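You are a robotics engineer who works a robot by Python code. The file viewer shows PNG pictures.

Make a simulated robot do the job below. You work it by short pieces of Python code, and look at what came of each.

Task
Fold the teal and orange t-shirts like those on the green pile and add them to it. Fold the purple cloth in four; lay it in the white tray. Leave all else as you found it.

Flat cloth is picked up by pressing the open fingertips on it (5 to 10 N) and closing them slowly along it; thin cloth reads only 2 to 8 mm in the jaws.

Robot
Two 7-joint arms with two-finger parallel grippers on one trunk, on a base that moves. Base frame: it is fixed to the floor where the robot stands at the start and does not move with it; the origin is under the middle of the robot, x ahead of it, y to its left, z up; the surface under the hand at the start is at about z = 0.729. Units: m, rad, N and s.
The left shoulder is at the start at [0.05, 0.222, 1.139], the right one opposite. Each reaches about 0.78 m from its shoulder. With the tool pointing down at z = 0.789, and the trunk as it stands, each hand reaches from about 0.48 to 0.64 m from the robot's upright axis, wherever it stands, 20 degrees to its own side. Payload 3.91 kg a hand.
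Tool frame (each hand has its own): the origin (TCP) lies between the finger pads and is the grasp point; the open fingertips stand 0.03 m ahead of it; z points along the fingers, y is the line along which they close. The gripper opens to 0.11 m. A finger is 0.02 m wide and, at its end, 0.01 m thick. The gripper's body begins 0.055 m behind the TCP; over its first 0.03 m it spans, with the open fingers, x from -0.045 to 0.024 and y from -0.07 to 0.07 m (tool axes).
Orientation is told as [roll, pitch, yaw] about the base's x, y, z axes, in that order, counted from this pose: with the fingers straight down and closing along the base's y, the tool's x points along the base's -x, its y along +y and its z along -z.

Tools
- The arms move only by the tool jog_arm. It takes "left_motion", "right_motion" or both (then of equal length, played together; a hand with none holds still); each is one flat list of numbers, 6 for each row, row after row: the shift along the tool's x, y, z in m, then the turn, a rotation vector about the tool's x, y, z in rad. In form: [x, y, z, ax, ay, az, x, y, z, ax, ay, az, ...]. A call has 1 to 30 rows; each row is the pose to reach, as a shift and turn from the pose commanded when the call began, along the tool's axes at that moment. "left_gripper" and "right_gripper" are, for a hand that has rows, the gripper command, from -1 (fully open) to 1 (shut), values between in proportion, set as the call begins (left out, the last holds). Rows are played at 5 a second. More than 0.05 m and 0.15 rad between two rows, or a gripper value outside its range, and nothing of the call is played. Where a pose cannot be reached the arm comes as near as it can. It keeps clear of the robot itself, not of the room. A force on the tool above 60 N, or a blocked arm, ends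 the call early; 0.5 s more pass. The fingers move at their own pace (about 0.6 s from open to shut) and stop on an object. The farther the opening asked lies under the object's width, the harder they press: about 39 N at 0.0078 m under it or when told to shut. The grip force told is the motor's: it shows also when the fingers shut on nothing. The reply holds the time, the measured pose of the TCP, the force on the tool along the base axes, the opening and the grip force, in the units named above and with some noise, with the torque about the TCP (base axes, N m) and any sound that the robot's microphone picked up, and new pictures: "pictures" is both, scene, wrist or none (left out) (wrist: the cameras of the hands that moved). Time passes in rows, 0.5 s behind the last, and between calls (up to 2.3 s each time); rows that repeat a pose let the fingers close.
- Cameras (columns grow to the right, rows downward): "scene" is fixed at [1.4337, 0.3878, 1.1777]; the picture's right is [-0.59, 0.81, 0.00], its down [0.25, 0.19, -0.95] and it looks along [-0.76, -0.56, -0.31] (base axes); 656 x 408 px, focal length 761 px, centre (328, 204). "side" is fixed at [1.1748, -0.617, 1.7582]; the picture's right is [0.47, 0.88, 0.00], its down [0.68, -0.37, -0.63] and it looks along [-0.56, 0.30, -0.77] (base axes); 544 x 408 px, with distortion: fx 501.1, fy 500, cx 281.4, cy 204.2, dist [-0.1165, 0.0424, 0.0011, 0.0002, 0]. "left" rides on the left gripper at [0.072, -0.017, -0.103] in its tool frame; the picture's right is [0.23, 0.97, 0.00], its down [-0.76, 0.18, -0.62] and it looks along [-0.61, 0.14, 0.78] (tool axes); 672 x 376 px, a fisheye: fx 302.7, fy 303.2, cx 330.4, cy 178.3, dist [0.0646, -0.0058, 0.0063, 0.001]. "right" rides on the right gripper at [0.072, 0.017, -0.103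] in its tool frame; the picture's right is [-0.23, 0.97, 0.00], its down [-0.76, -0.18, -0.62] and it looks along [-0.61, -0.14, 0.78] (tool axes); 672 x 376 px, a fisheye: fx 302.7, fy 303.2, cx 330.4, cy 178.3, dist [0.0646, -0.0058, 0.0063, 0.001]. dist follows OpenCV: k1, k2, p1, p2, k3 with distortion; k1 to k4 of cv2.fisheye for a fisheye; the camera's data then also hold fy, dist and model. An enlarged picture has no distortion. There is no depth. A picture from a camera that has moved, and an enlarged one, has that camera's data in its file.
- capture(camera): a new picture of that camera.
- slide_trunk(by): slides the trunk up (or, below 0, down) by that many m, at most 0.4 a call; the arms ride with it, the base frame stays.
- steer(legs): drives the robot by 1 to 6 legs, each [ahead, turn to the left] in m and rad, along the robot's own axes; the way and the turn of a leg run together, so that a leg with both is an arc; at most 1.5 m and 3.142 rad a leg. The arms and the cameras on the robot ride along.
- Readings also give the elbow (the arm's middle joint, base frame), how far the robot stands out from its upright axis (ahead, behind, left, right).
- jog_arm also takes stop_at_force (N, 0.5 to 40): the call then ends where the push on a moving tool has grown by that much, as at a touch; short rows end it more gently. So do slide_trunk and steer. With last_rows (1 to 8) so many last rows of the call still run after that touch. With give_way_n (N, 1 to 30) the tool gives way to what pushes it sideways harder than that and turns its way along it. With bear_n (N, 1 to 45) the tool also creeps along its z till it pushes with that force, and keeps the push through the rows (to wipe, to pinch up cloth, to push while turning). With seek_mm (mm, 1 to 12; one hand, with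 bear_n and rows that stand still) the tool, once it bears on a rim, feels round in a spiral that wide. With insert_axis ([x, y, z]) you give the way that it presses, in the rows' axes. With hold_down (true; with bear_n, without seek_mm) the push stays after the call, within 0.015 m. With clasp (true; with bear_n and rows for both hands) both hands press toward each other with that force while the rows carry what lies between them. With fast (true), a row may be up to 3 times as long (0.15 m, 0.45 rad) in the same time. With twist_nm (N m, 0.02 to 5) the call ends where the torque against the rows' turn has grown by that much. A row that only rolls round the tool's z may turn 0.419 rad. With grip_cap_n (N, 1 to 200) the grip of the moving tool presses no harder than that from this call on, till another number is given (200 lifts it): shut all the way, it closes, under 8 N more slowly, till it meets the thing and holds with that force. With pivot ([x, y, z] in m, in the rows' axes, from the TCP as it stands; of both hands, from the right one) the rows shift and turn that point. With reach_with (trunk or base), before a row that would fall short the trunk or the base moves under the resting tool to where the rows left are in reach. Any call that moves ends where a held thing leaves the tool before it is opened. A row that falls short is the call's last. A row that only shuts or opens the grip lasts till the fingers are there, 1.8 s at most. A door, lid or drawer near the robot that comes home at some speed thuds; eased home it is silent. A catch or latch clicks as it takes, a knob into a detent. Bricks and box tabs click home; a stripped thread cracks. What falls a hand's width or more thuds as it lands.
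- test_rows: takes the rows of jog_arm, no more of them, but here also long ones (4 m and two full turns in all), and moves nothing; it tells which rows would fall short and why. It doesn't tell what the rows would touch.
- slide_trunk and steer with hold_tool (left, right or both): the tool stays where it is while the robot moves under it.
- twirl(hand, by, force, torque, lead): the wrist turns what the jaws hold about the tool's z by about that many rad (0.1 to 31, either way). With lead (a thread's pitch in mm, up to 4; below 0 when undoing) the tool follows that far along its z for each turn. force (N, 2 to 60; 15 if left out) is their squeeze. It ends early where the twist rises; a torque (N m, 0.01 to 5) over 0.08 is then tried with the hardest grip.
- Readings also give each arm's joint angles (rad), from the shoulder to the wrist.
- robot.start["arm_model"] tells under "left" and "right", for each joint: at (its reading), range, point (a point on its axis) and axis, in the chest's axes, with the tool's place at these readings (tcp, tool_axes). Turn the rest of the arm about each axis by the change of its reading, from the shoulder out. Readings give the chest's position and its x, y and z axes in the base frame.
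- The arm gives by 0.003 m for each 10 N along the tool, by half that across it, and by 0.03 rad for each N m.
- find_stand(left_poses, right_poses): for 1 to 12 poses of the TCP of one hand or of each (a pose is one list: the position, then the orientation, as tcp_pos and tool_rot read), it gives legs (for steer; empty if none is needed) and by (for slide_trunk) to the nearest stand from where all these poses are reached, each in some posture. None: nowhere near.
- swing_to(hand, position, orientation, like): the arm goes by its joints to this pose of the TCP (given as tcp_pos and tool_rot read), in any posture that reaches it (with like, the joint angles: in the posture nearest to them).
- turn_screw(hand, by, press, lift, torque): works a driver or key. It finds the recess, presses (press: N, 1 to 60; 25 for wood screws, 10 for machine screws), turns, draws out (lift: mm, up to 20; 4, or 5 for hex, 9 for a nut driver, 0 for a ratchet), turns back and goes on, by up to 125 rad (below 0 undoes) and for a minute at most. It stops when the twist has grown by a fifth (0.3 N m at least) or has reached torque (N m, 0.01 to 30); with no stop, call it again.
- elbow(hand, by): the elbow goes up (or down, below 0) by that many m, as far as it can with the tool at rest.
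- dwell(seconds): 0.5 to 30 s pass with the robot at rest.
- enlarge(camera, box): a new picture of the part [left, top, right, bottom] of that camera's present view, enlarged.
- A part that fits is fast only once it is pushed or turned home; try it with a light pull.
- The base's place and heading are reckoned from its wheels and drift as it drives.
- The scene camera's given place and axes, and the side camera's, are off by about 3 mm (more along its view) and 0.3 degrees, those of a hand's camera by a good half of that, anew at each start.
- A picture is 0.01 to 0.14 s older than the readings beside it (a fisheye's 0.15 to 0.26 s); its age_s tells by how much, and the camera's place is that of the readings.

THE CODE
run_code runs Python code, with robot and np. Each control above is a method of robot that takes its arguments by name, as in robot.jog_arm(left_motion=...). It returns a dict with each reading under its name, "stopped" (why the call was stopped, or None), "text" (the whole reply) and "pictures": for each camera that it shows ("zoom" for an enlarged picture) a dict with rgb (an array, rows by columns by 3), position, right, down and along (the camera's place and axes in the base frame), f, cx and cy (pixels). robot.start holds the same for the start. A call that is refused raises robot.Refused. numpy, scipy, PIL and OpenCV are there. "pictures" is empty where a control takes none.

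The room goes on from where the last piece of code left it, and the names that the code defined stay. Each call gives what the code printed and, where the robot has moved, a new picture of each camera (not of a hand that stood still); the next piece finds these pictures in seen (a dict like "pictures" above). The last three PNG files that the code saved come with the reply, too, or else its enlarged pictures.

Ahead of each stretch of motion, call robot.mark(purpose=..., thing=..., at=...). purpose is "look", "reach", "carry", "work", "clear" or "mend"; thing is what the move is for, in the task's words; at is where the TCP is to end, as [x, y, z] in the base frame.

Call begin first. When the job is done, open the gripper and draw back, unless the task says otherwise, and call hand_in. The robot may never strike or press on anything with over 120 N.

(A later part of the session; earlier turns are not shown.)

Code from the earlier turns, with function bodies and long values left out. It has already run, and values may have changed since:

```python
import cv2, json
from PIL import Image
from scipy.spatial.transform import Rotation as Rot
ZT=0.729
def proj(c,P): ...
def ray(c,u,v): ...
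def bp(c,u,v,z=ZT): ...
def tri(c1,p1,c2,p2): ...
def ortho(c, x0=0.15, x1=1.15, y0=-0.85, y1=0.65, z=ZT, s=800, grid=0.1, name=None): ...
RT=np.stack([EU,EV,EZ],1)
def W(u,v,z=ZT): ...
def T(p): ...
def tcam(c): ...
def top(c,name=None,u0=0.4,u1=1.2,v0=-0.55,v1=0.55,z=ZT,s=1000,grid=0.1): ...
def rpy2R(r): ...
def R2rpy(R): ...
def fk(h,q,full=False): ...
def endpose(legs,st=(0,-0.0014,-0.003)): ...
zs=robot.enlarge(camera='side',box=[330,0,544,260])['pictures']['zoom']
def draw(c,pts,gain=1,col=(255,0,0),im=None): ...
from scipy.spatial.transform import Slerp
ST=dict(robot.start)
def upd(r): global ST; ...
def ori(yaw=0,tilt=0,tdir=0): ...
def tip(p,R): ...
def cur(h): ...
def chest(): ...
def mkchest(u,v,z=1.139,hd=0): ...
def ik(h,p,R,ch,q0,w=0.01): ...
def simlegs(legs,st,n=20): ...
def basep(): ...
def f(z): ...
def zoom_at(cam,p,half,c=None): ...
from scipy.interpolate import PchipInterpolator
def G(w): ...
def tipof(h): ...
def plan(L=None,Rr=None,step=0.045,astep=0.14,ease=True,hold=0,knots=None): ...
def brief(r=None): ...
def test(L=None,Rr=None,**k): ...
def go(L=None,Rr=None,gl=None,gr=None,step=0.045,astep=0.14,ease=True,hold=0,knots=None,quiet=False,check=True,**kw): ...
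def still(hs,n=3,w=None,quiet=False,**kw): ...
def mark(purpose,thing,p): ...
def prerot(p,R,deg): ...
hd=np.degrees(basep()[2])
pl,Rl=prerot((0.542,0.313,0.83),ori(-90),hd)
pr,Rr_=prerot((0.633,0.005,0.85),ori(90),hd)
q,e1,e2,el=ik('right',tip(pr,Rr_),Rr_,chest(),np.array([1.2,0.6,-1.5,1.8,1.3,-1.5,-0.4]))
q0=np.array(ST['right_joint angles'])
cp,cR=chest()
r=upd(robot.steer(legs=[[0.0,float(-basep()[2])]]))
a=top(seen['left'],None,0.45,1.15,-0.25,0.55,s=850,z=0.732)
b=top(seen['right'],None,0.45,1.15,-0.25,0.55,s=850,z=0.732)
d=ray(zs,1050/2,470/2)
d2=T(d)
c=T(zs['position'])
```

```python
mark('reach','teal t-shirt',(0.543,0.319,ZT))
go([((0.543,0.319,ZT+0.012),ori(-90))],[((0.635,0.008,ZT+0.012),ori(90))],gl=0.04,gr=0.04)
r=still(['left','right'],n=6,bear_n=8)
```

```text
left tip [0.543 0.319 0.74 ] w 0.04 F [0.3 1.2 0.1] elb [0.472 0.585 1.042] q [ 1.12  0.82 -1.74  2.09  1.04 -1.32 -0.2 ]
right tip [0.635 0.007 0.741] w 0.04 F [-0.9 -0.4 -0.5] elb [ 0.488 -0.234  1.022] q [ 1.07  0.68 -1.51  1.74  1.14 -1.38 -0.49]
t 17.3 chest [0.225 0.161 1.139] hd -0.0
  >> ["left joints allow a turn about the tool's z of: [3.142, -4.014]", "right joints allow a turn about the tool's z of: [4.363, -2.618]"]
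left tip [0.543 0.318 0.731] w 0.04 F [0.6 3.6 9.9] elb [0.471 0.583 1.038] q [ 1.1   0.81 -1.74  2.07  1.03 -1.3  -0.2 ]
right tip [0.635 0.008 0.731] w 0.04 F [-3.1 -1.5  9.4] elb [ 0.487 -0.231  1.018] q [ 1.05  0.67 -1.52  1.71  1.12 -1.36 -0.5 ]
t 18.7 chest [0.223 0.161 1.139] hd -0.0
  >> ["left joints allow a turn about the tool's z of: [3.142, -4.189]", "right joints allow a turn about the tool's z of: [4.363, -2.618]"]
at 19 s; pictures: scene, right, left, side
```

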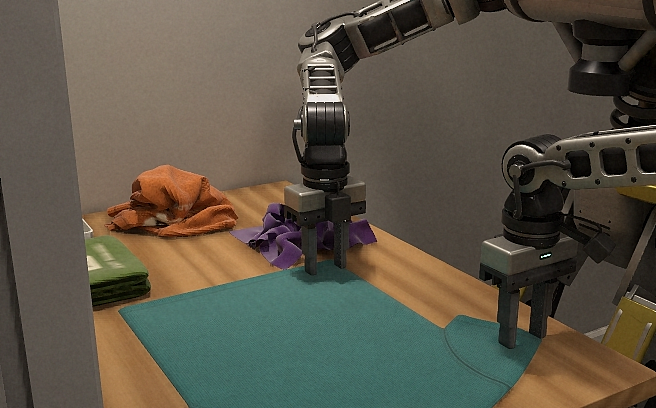

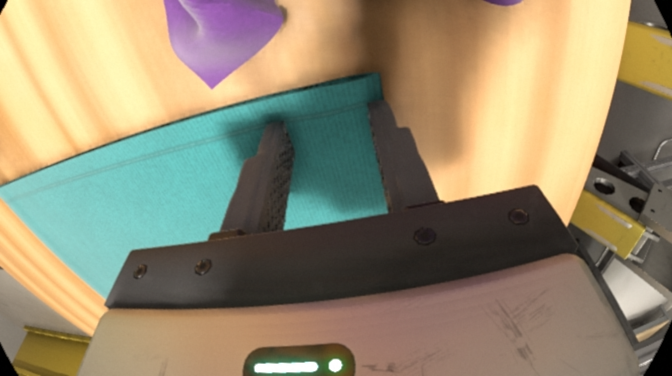

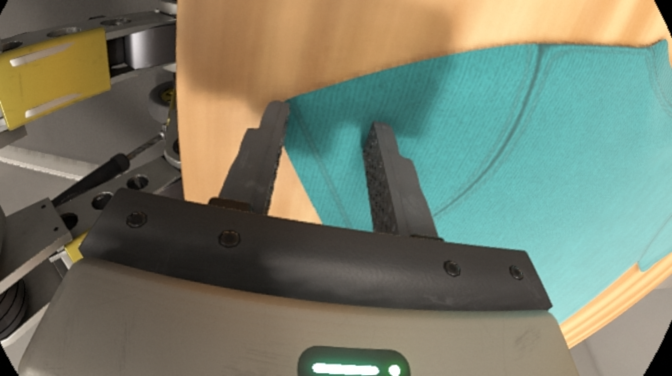

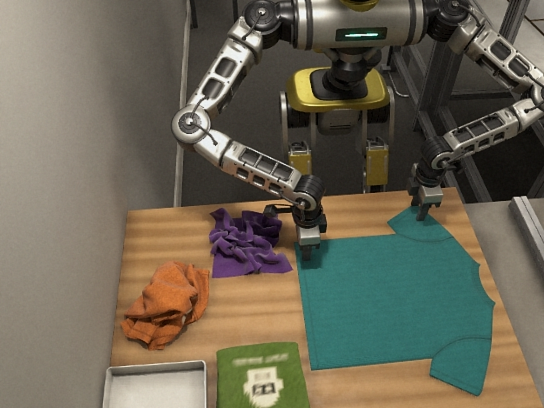

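```python
r=still(['left','right'],n=4,w=0,bear_n=7,grip_cap_n=35)
def grips(name='a.png',hs=('left','right')):
    zz=[robot.enlarge(camera=h,box=[230,20,430,220])['pictures']['zoom']['rgb'] for h in hs]
    Image.fromarray(np.hstack(zz)).save(name)
def look(name='b.png',**k):
    c=robot.capture(camera='side')['pictures']['side']
    kk=dict(u0=0.4,u1=1.15,v0=-0.5,v1=0.55,s=1100,z=0.732);kk.update(k)
    cs=[robot.enlarge(camera='side',box=b)['pictures']['zoom'] for b in ([90,170,340,408],[290,170,544,408])]
    ims=[top(x,None,**kk) for x in cs]; im=top(c,None,**kk)
    g0={**kk,'grid':0}
    for x,i2 in zip(cs,ims):
        m=top({**x,'rgb':np.full_like(x['rgb'],255)},None,**g0).min(2)>254
        m=cv2.erode(m.astype(np.uint8),np.ones((5,5)))>0; im[m]=i2[m]
    Image.fromarray(im).save(name); return c
grips();look();
```

```text
left tip [0.543 0.318 0.731] w 0.0031 F [0.  3.  7.6] elb [0.471 0.584 1.038] q [ 1.1   0.81 -1.74  2.07  1.03 -1.3  -0.2 ]
right tip [0.636 0.008 0.732] w 0.0034 F [-1.1 -0.   7.3] elb [ 0.487 -0.231  1.018] q [ 1.05  0.67 -1.52  1.72  1.12 -1.36 -0.49]
t 20.7 chest [0.224 0.161 1.139] hd -0.0
  >> ["left joints allow a turn about the tool's z of: [3.142, -4.189]", "right joints allow a turn about the tool's z of: [4.363, -2.618]"]
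at 21 s; pictures: scene, right, left, side, a.png, b.png
```

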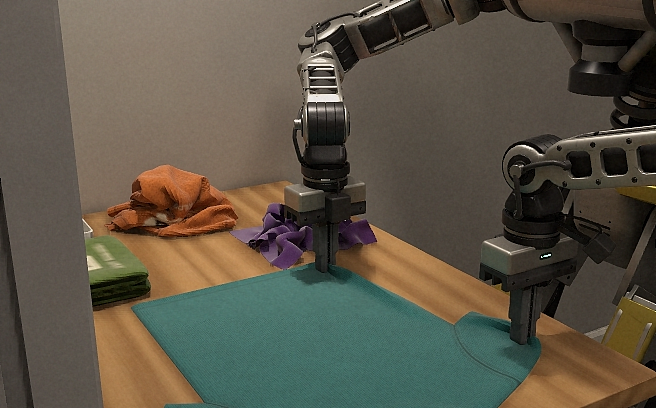

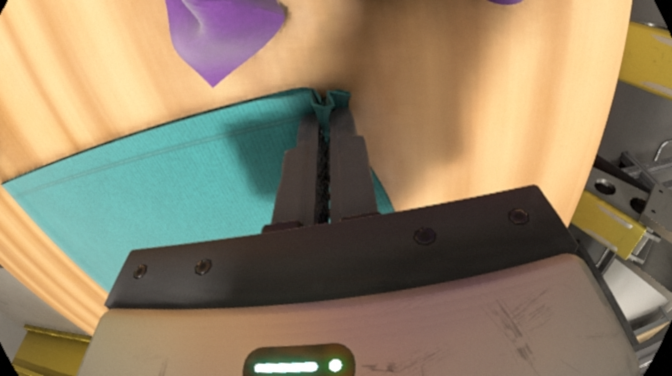

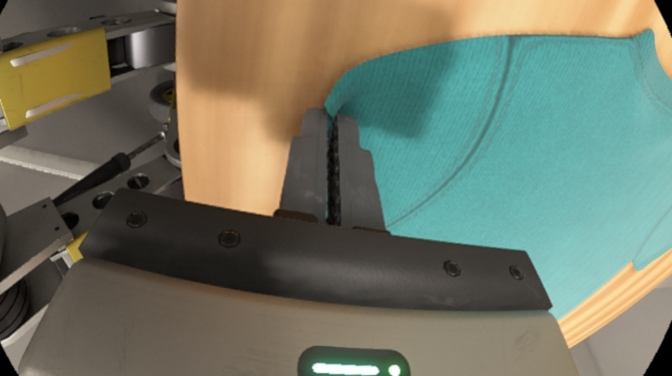

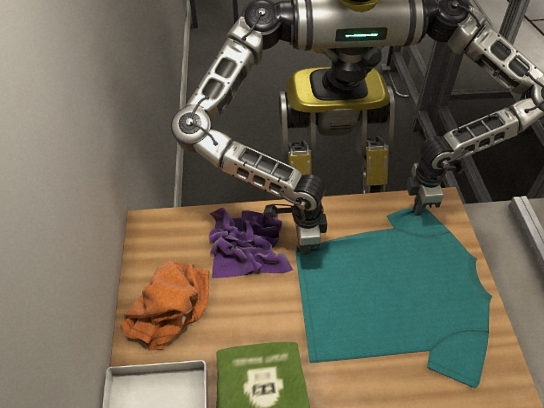

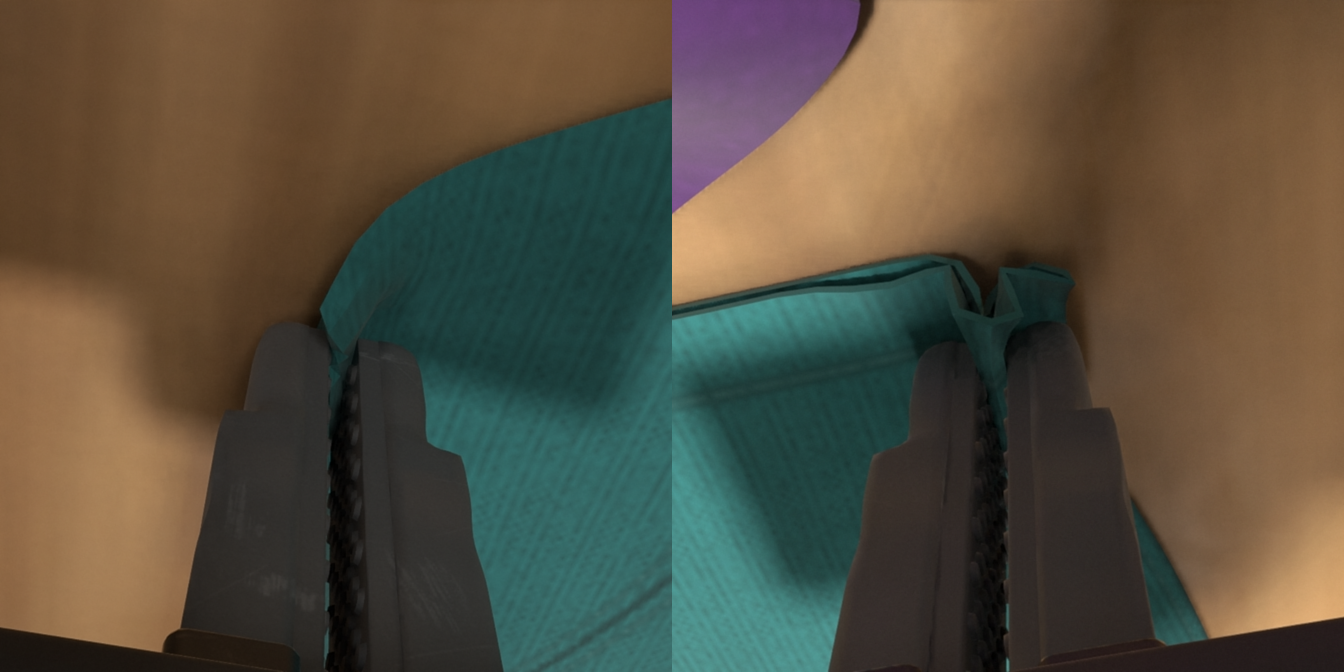

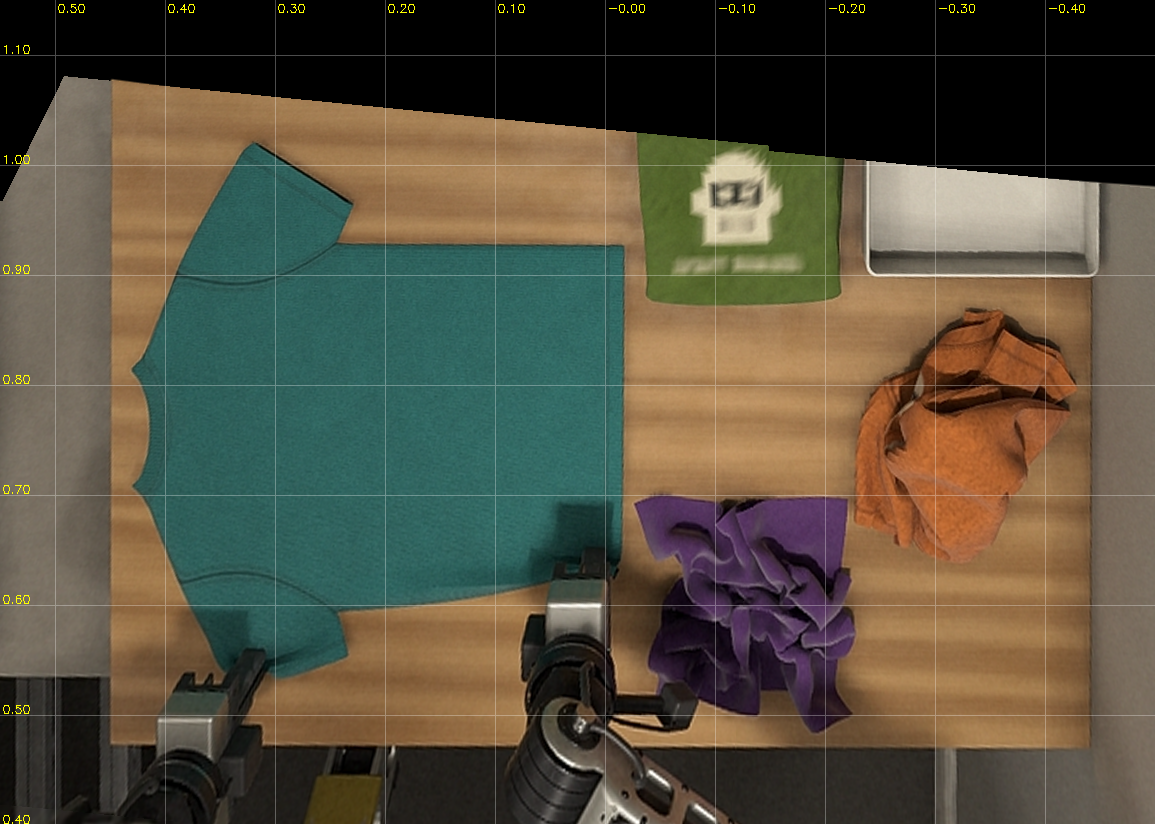

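```python
def arc(p0,p1,H,R0_,R1_,n=6):
    p0=np.array(p0,float);p1=np.array(p1,float); sl=Slerp([0,1],Rot.from_matrix(np.array([R0_,R1_]))); out=[]
    for i in range(1,n+1):
        a=np.pi*i/n; f=(1-np.cos(a))/2
        out.append((p0+(p1-p0)*f+np.array([0,0,H*np.sin(a)]),sl(i/n).as_matrix()))
    return out
mark('work','teal t-shirt',(0.79,0.319,ZT+0.018))
L=arc(tipof('left'),(0.79,0.319,ZT+0.018),0.09,ori(-90),ori(-90,5,180))
Rr=arc(tipof('right'),(0.702,0.008,ZT+0.02),0.03,ori(90),ori(90,25,180))
go(L,Rr,step=0.03)
grips();look();
```

```text
left tip [0.79  0.32  0.744] w 0.0031 F [-1.5  1.   1.3] elb [0.554 0.429 1.044] q [ 1.24  0.23 -1.53  0.68  1.43 -1.38 -1.1 ]
right tip [0.701 0.007 0.745] w 0.0031 F [0.5 0.5 0.2] elb [ 0.545 -0.109  1.026] q [ 1.17  0.22 -1.44  0.71  1.49 -1.69 -1.08]
t 23.7 chest [0.225 0.161 1.14 ] hd -0.0
  >> ["left joints allow a turn about the tool's z of: [1.92, -4.014]", "right joints allow a turn about the tool's z of: [4.014, -1.92]"]
at 24 s; pictures: scene, right, left, side, a.png, b.png
```

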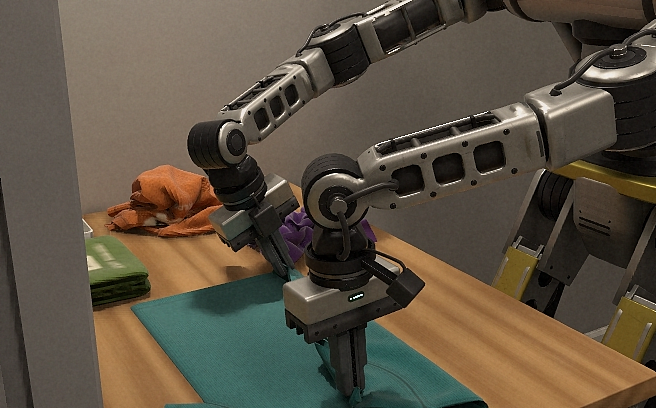

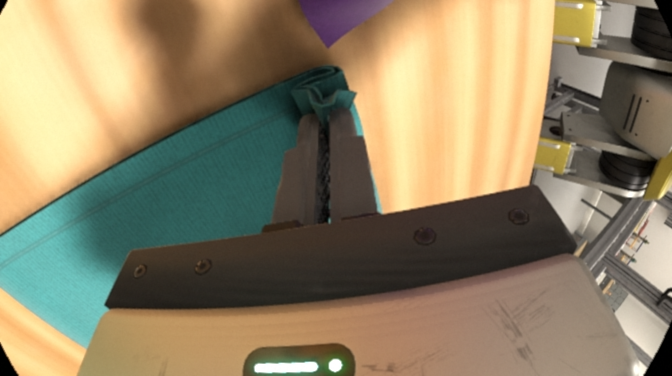

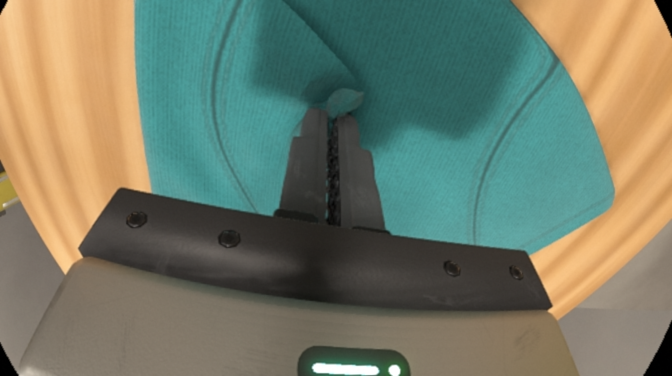

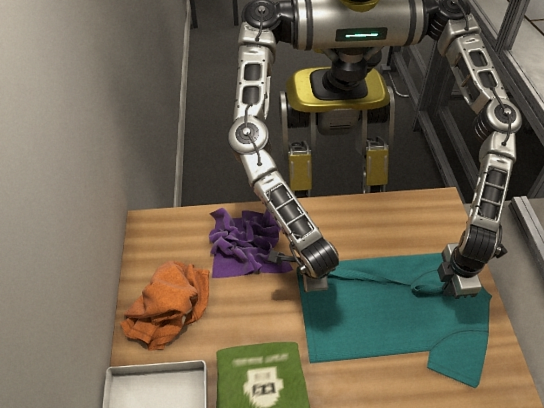

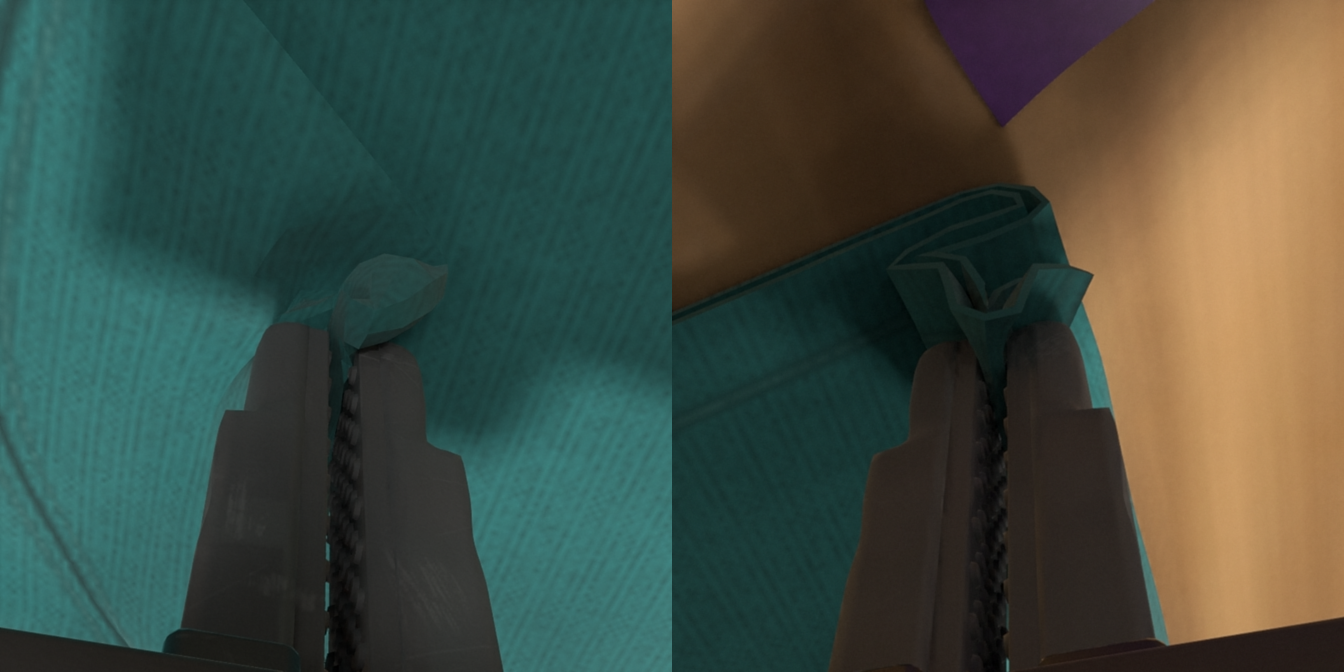

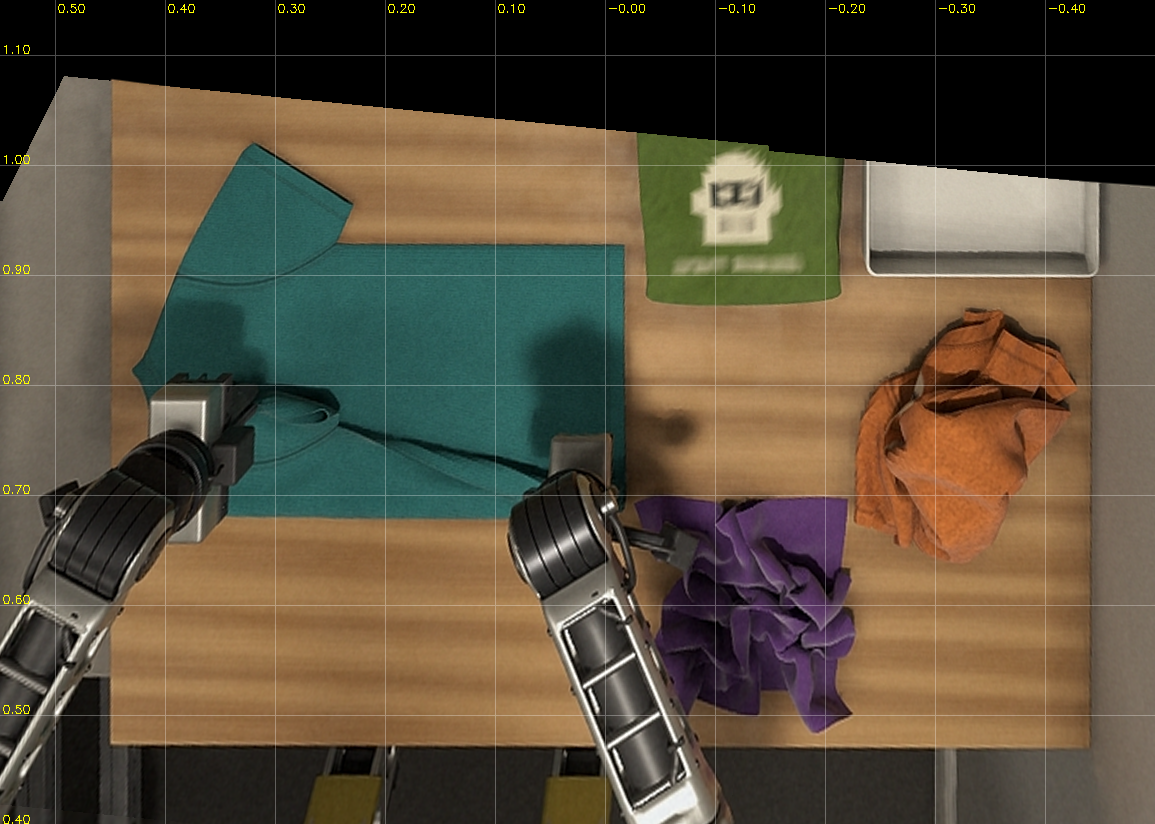

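```python
mark('clear','teal t-shirt',(0.70,0.36,0.81))
l0=tipof('left');r0=tipof('right')
go([(l0+[0.006,0,0.004],None),(l0+[0.018,0,0.03],ori(-90)),((0.78,0.33,0.81),None),((0.68,0.36,0.81),None)],
   [(r0+[0.008,0,0.002],None),(r0+[0.028,0,0.025],ori(90,15,180)),((0.72,0.01,0.80),ori(90,5,180)),((0.68,0.03,0.81),ori(90))],gl=0.035,gr=0.035,step=0.025,knots=[0,1.5,3,5,9])
grips();look();
```

```text
left tip [0.68  0.359 0.81 ] w 0.035 F [-0.9  1.8 -1.1] elb [0.497 0.575 1.083] q [ 1.33  0.78 -1.59  1.69  1.37 -1.4  -0.63]
right tip [0.68 0.03 0.81] w 0.0353 F [-0.8 -0.8 -1.3] elb [ 0.518 -0.208  1.053] q [ 1.23  0.58 -1.46  1.63  1.28 -1.51 -0.52]
t 26.1 chest [0.224 0.161 1.139] hd -0.0
  >> ["left joints allow a turn about the tool's z of: [2.269, -3.665]", "right joints allow a turn about the tool's z of: [3.84, -2.443]"]
at 26 s; pictures: scene, right, left, side, a.png, b.png
```

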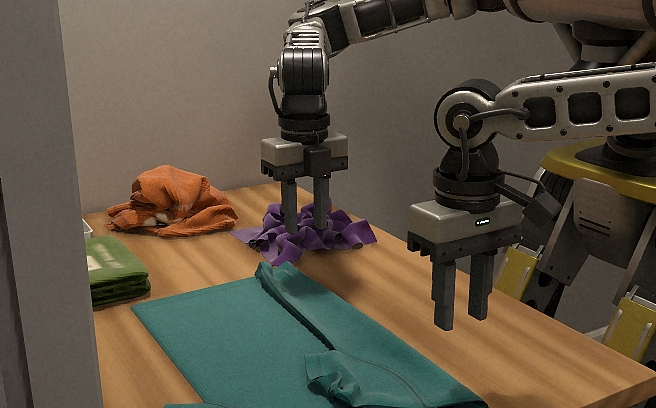

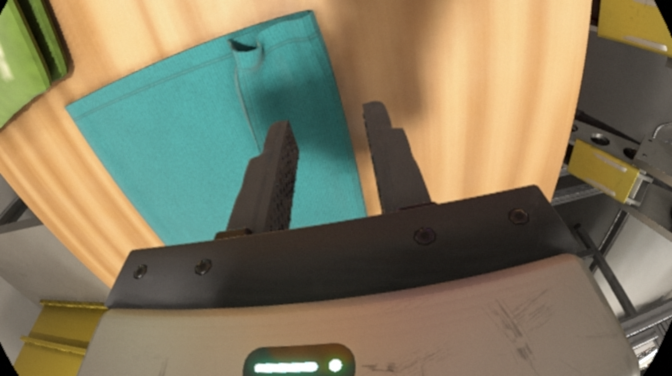

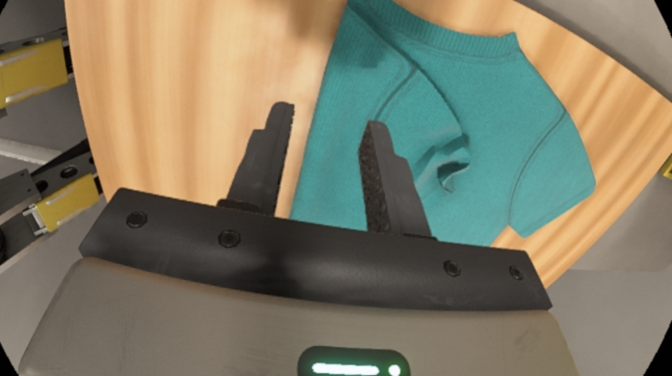

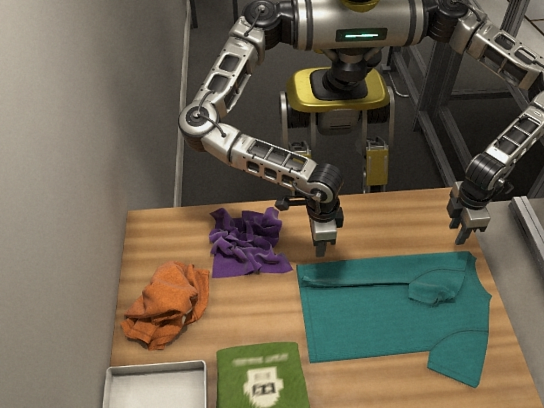

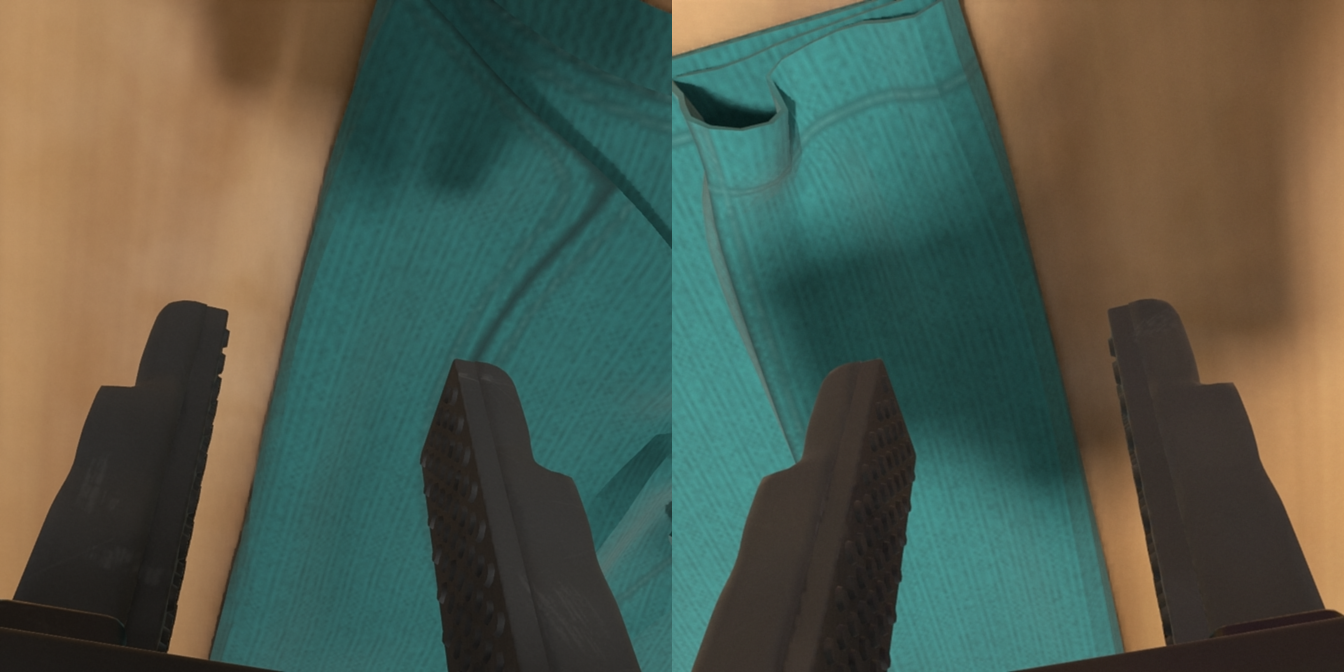

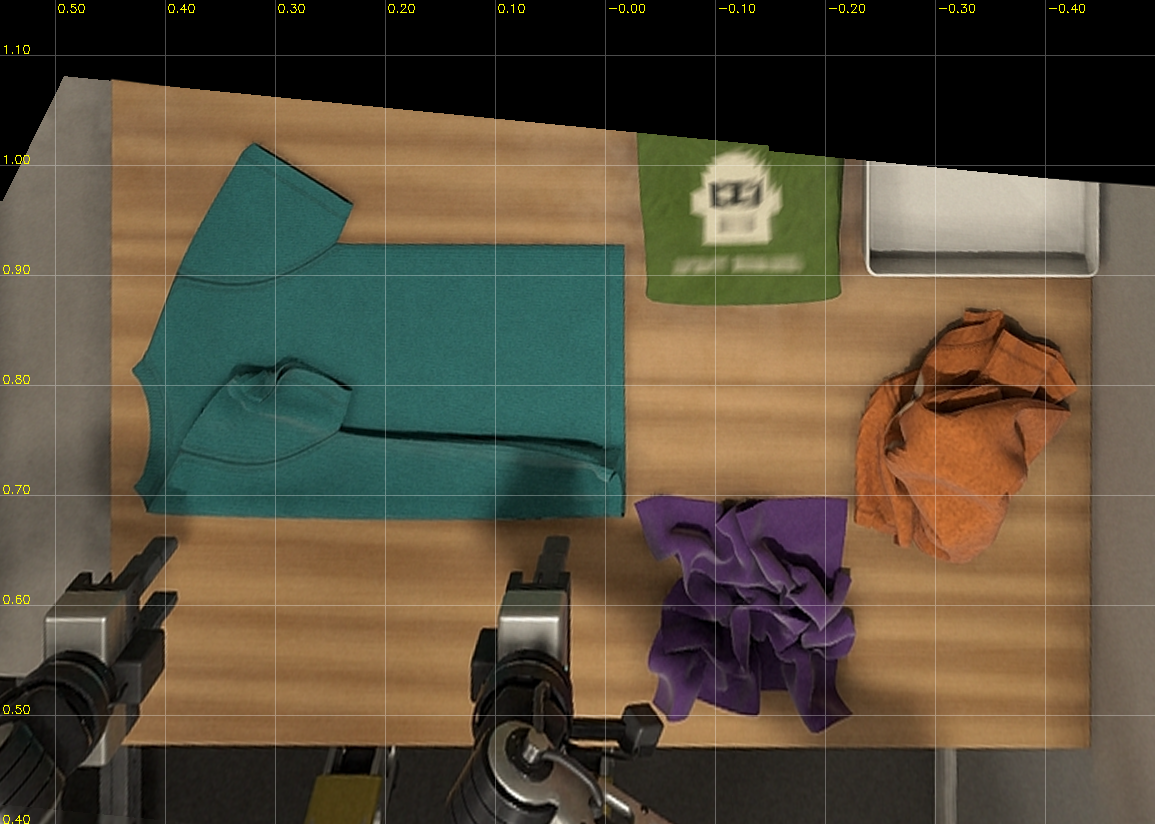

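```python
def zs_(items,name):
    zz=[zoom_at(c,p,h) for c,p,h in items]
    ims=[z['rgb'] for z in zz]; Hh=600
    Image.fromarray(np.hstack([cv2.resize(i,(int(i.shape[1]*Hh/i.shape[0]),Hh),interpolation=cv2.INTER_CUBIC) for i in ims])).save(name); return zz
zs_([('scene',(0.80,0.28,0.745),55),('left',(0.80,0.30,0.74),60)],'a.png');
zs_([('scene',(0.72,0.02,0.74),45),('right',(0.72,0.0,0.74),55)],'b.png');
```

```text
at 26 s; pictures: a.png, b.png
```

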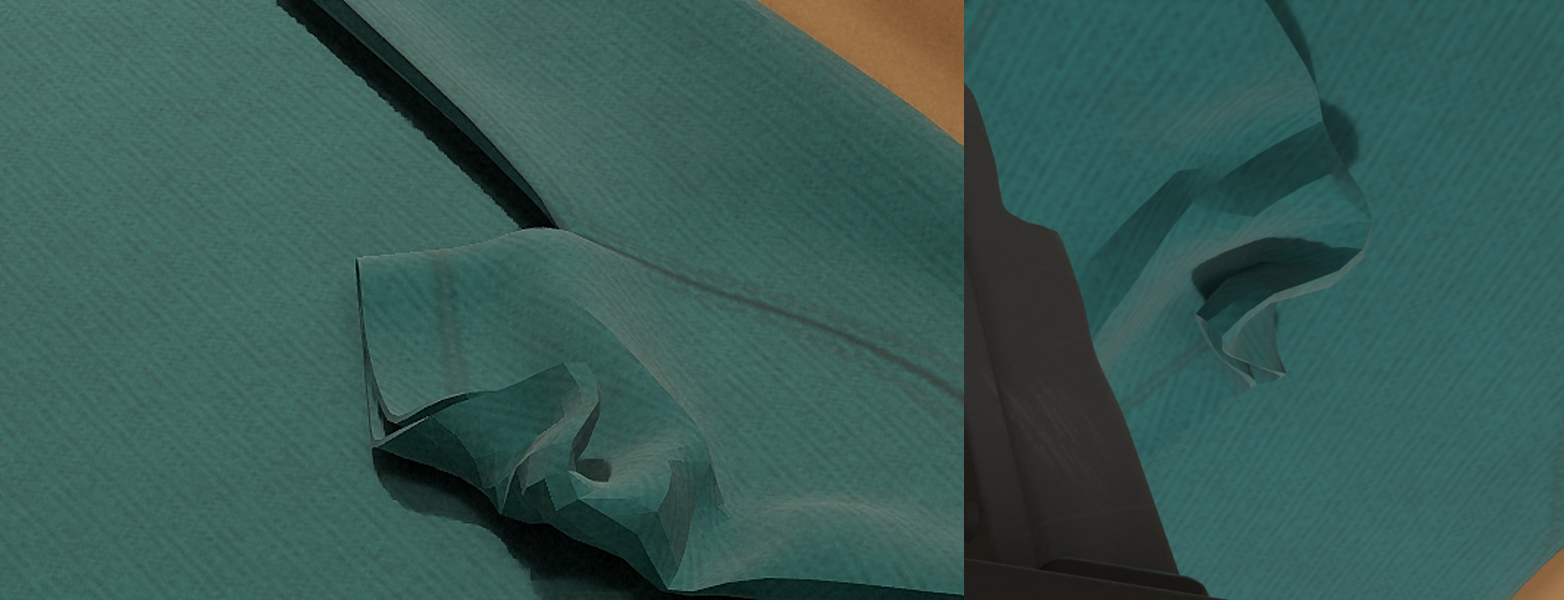

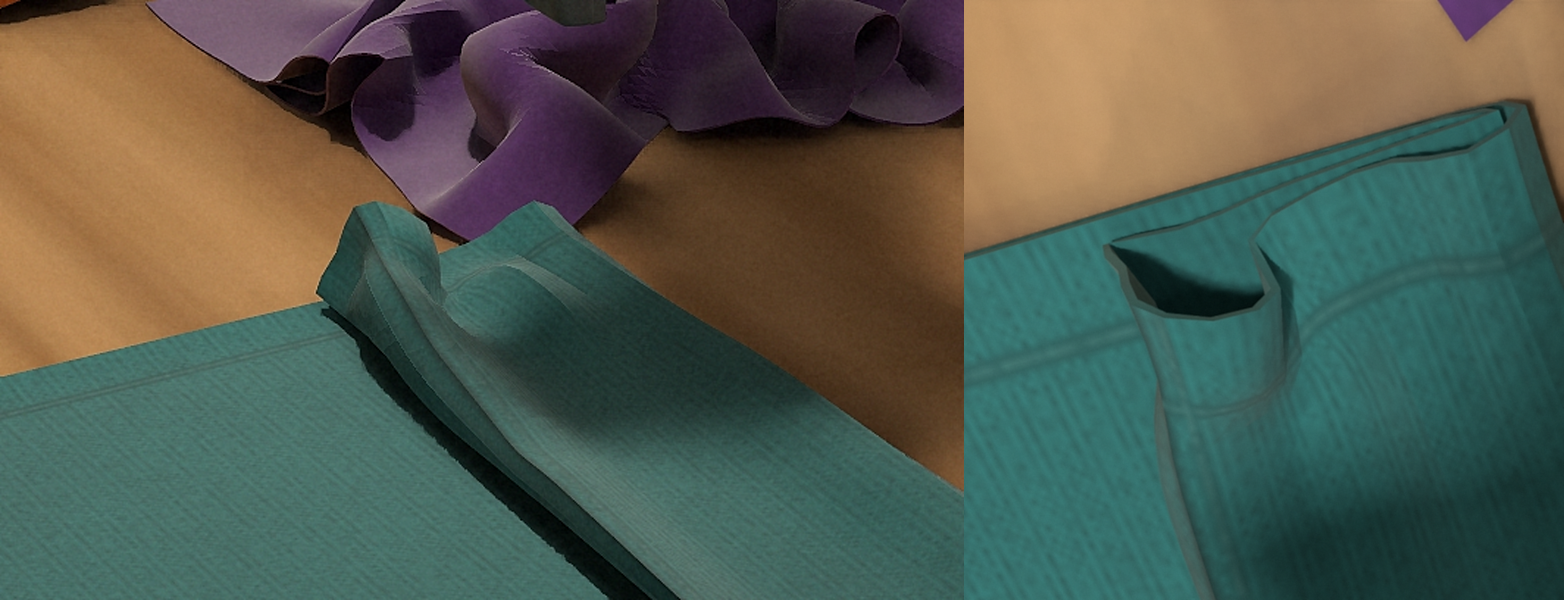

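```python
mark('work','teal t-shirt',(0.515,0.335,ZT))
go([((0.704,0.33,ZT+0.012),ori(-90))],[((0.704,0.07,ZT+0.012),ori(90))],quiet=True)
still(['left','right'],n=4,bear_n=6)
l0=tipof('left');r0=tipof('right')
go([(l0+[-0.19,0.005,0],None)],[(r0+[-0.19,0.005,0],None)],step=0.02,bear_n=5)
look();
```

```text
left tip [0.704 0.33  0.737] w 0.035 F [-0.3  2.2  1.4] elb [0.517 0.531 1.045] q [ 1.2   0.59 -1.62  1.42  1.3  -1.28 -0.68]
right tip [0.705 0.07  0.734] w 0.035 F [-2.  -1.5  6.5] elb [ 0.531 -0.152  1.017] q [ 1.12  0.37 -1.51  1.32  1.18 -1.37 -0.6 ]
t 28.3 chest [0.224 0.161 1.139] hd -0.0
  >> ["left joints allow a turn about the tool's z of: [2.269, -3.84]", "right joints allow a turn about the tool's z of: [4.363, -2.443]"]
left tip [0.515 0.335 0.733] w 0.0353 F [2.1 2.2 3.9] elb [0.447 0.603 1.035] q [ 1.04  0.9  -1.72  2.18  0.96 -1.32 -0.18]
right tip [0.516 0.076 0.734] w 0.035 F [1.6 0.  6.5] elb [ 0.483 -0.21   0.987] q [ 0.95  0.58 -1.61  2.07  0.92 -1.49 -0.05]
t 31.0 chest [0.224 0.161 1.139] hd -0.0
  >> ["left joints allow a turn about the tool's z of: [3.142, -4.189]", "right joints allow a turn about the tool's z of: [3.84, -3.316]"]
at 31 s; pictures: scene, right, left, side, b.png
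```

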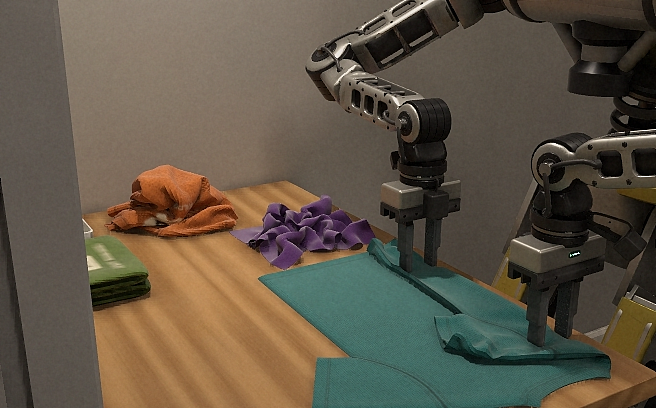

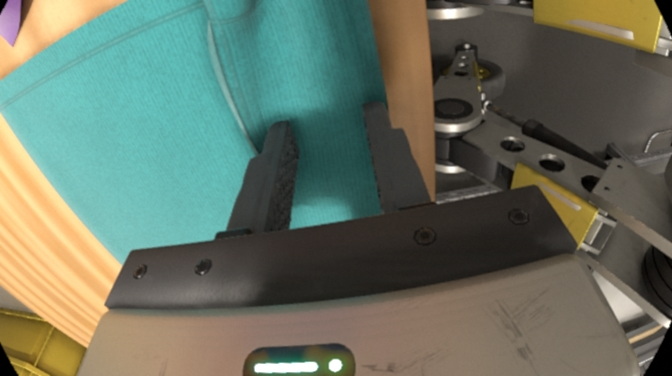

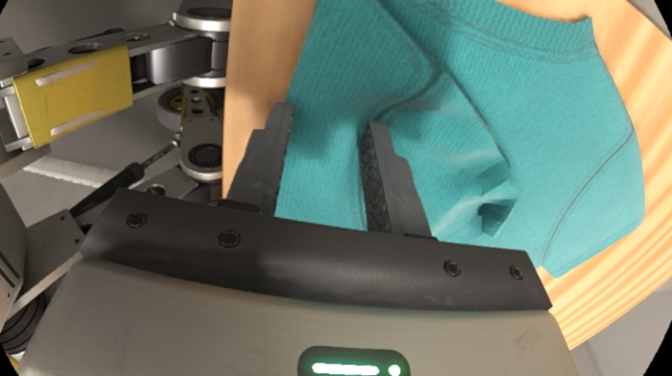

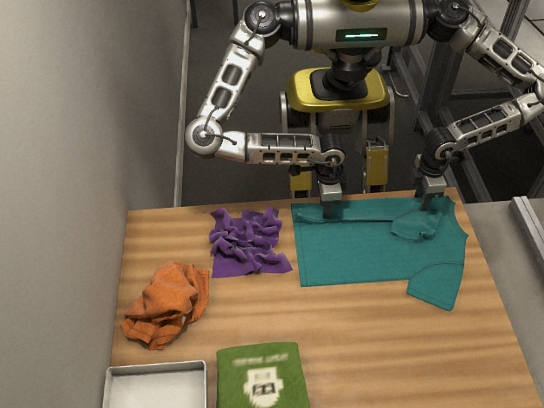

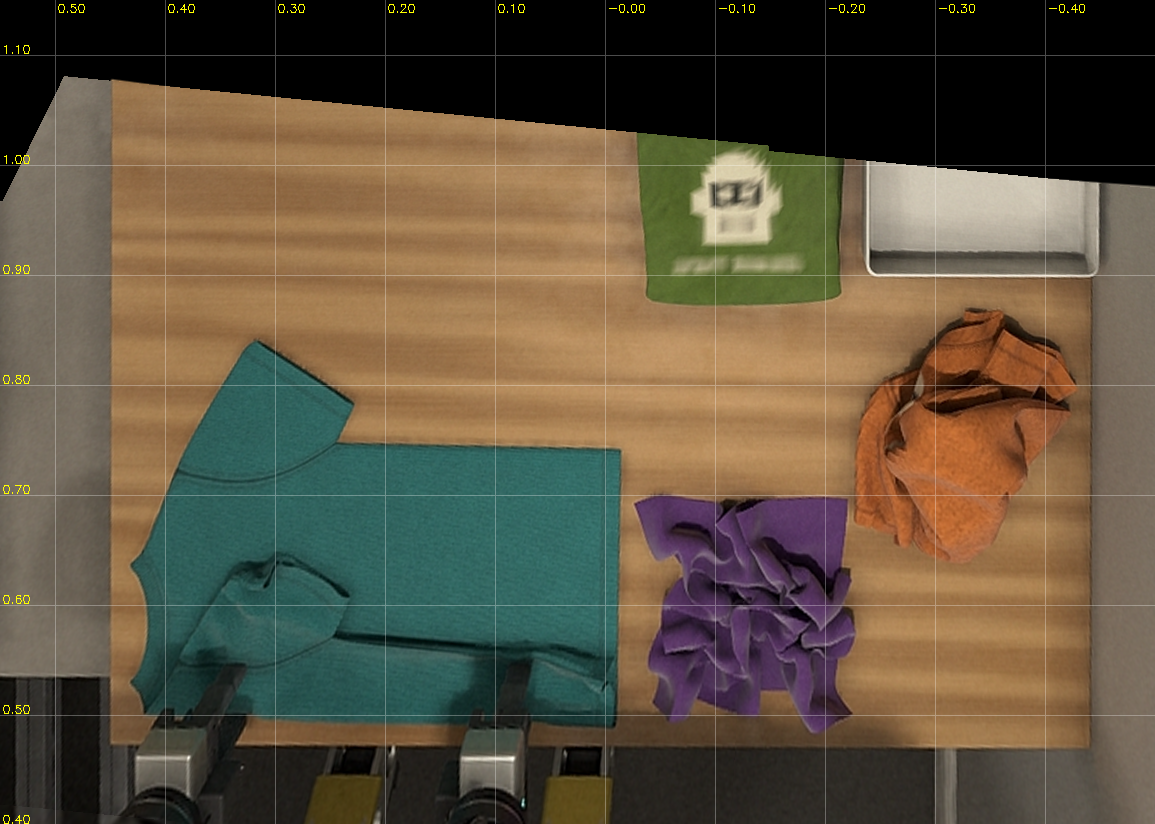

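```python
mark('work','teal t-shirt',(0.70,0.315,ZT+0.008))
L=[((0.517,0.333,0.742),None),((0.545,0.318,0.741),None),((0.58,0.314,0.7372),None),((0.64,0.314,0.7368),None),((0.70,0.315,0.7368),None),((0.76,0.316,0.775),None),((0.80,0.316,0.78),None)]
Rr=[((0.516,0.072,0.748),None),((0.485,0.012,0.75),None),((0.49,0.002,0.7385),None),((0.545,0.002,0.7368),None),((0.60,0.002,0.7368),None),((0.67,0.006,0.775),None),((0.715,0.01,0.78),None)]
go(L,Rr,step=0.02,gl=0.03,gr=0.03)
look();
zs_([('scene',(0.62,0.30,0.745),55),('scene',(0.54,0.01,0.74),40)],'a.png');
```

```text
left tip [0.799 0.317 0.777] w 0.0291 F [-0.  -0.8  0. ] elb [0.552 0.454 1.055] q [ 1.27  0.31 -1.49  0.88  1.36 -1.38 -0.99]
right tip [0.713 0.009 0.776] w 0.0291 F [-1.5 -0.8 -1. ] elb [ 0.519 -0.199  1.041] q [ 1.18  0.54 -1.46  1.43  1.26 -1.44 -0.69]
t 35.4 chest [0.225 0.161 1.139] hd -0.0
  >> ["left joints allow a turn about the tool's z of: [1.92, -4.014]", "right joints allow a turn about the tool's z of: [4.712, -2.269]"]
at 35 s; pictures: scene, right, left, side, b.png, a.png
```

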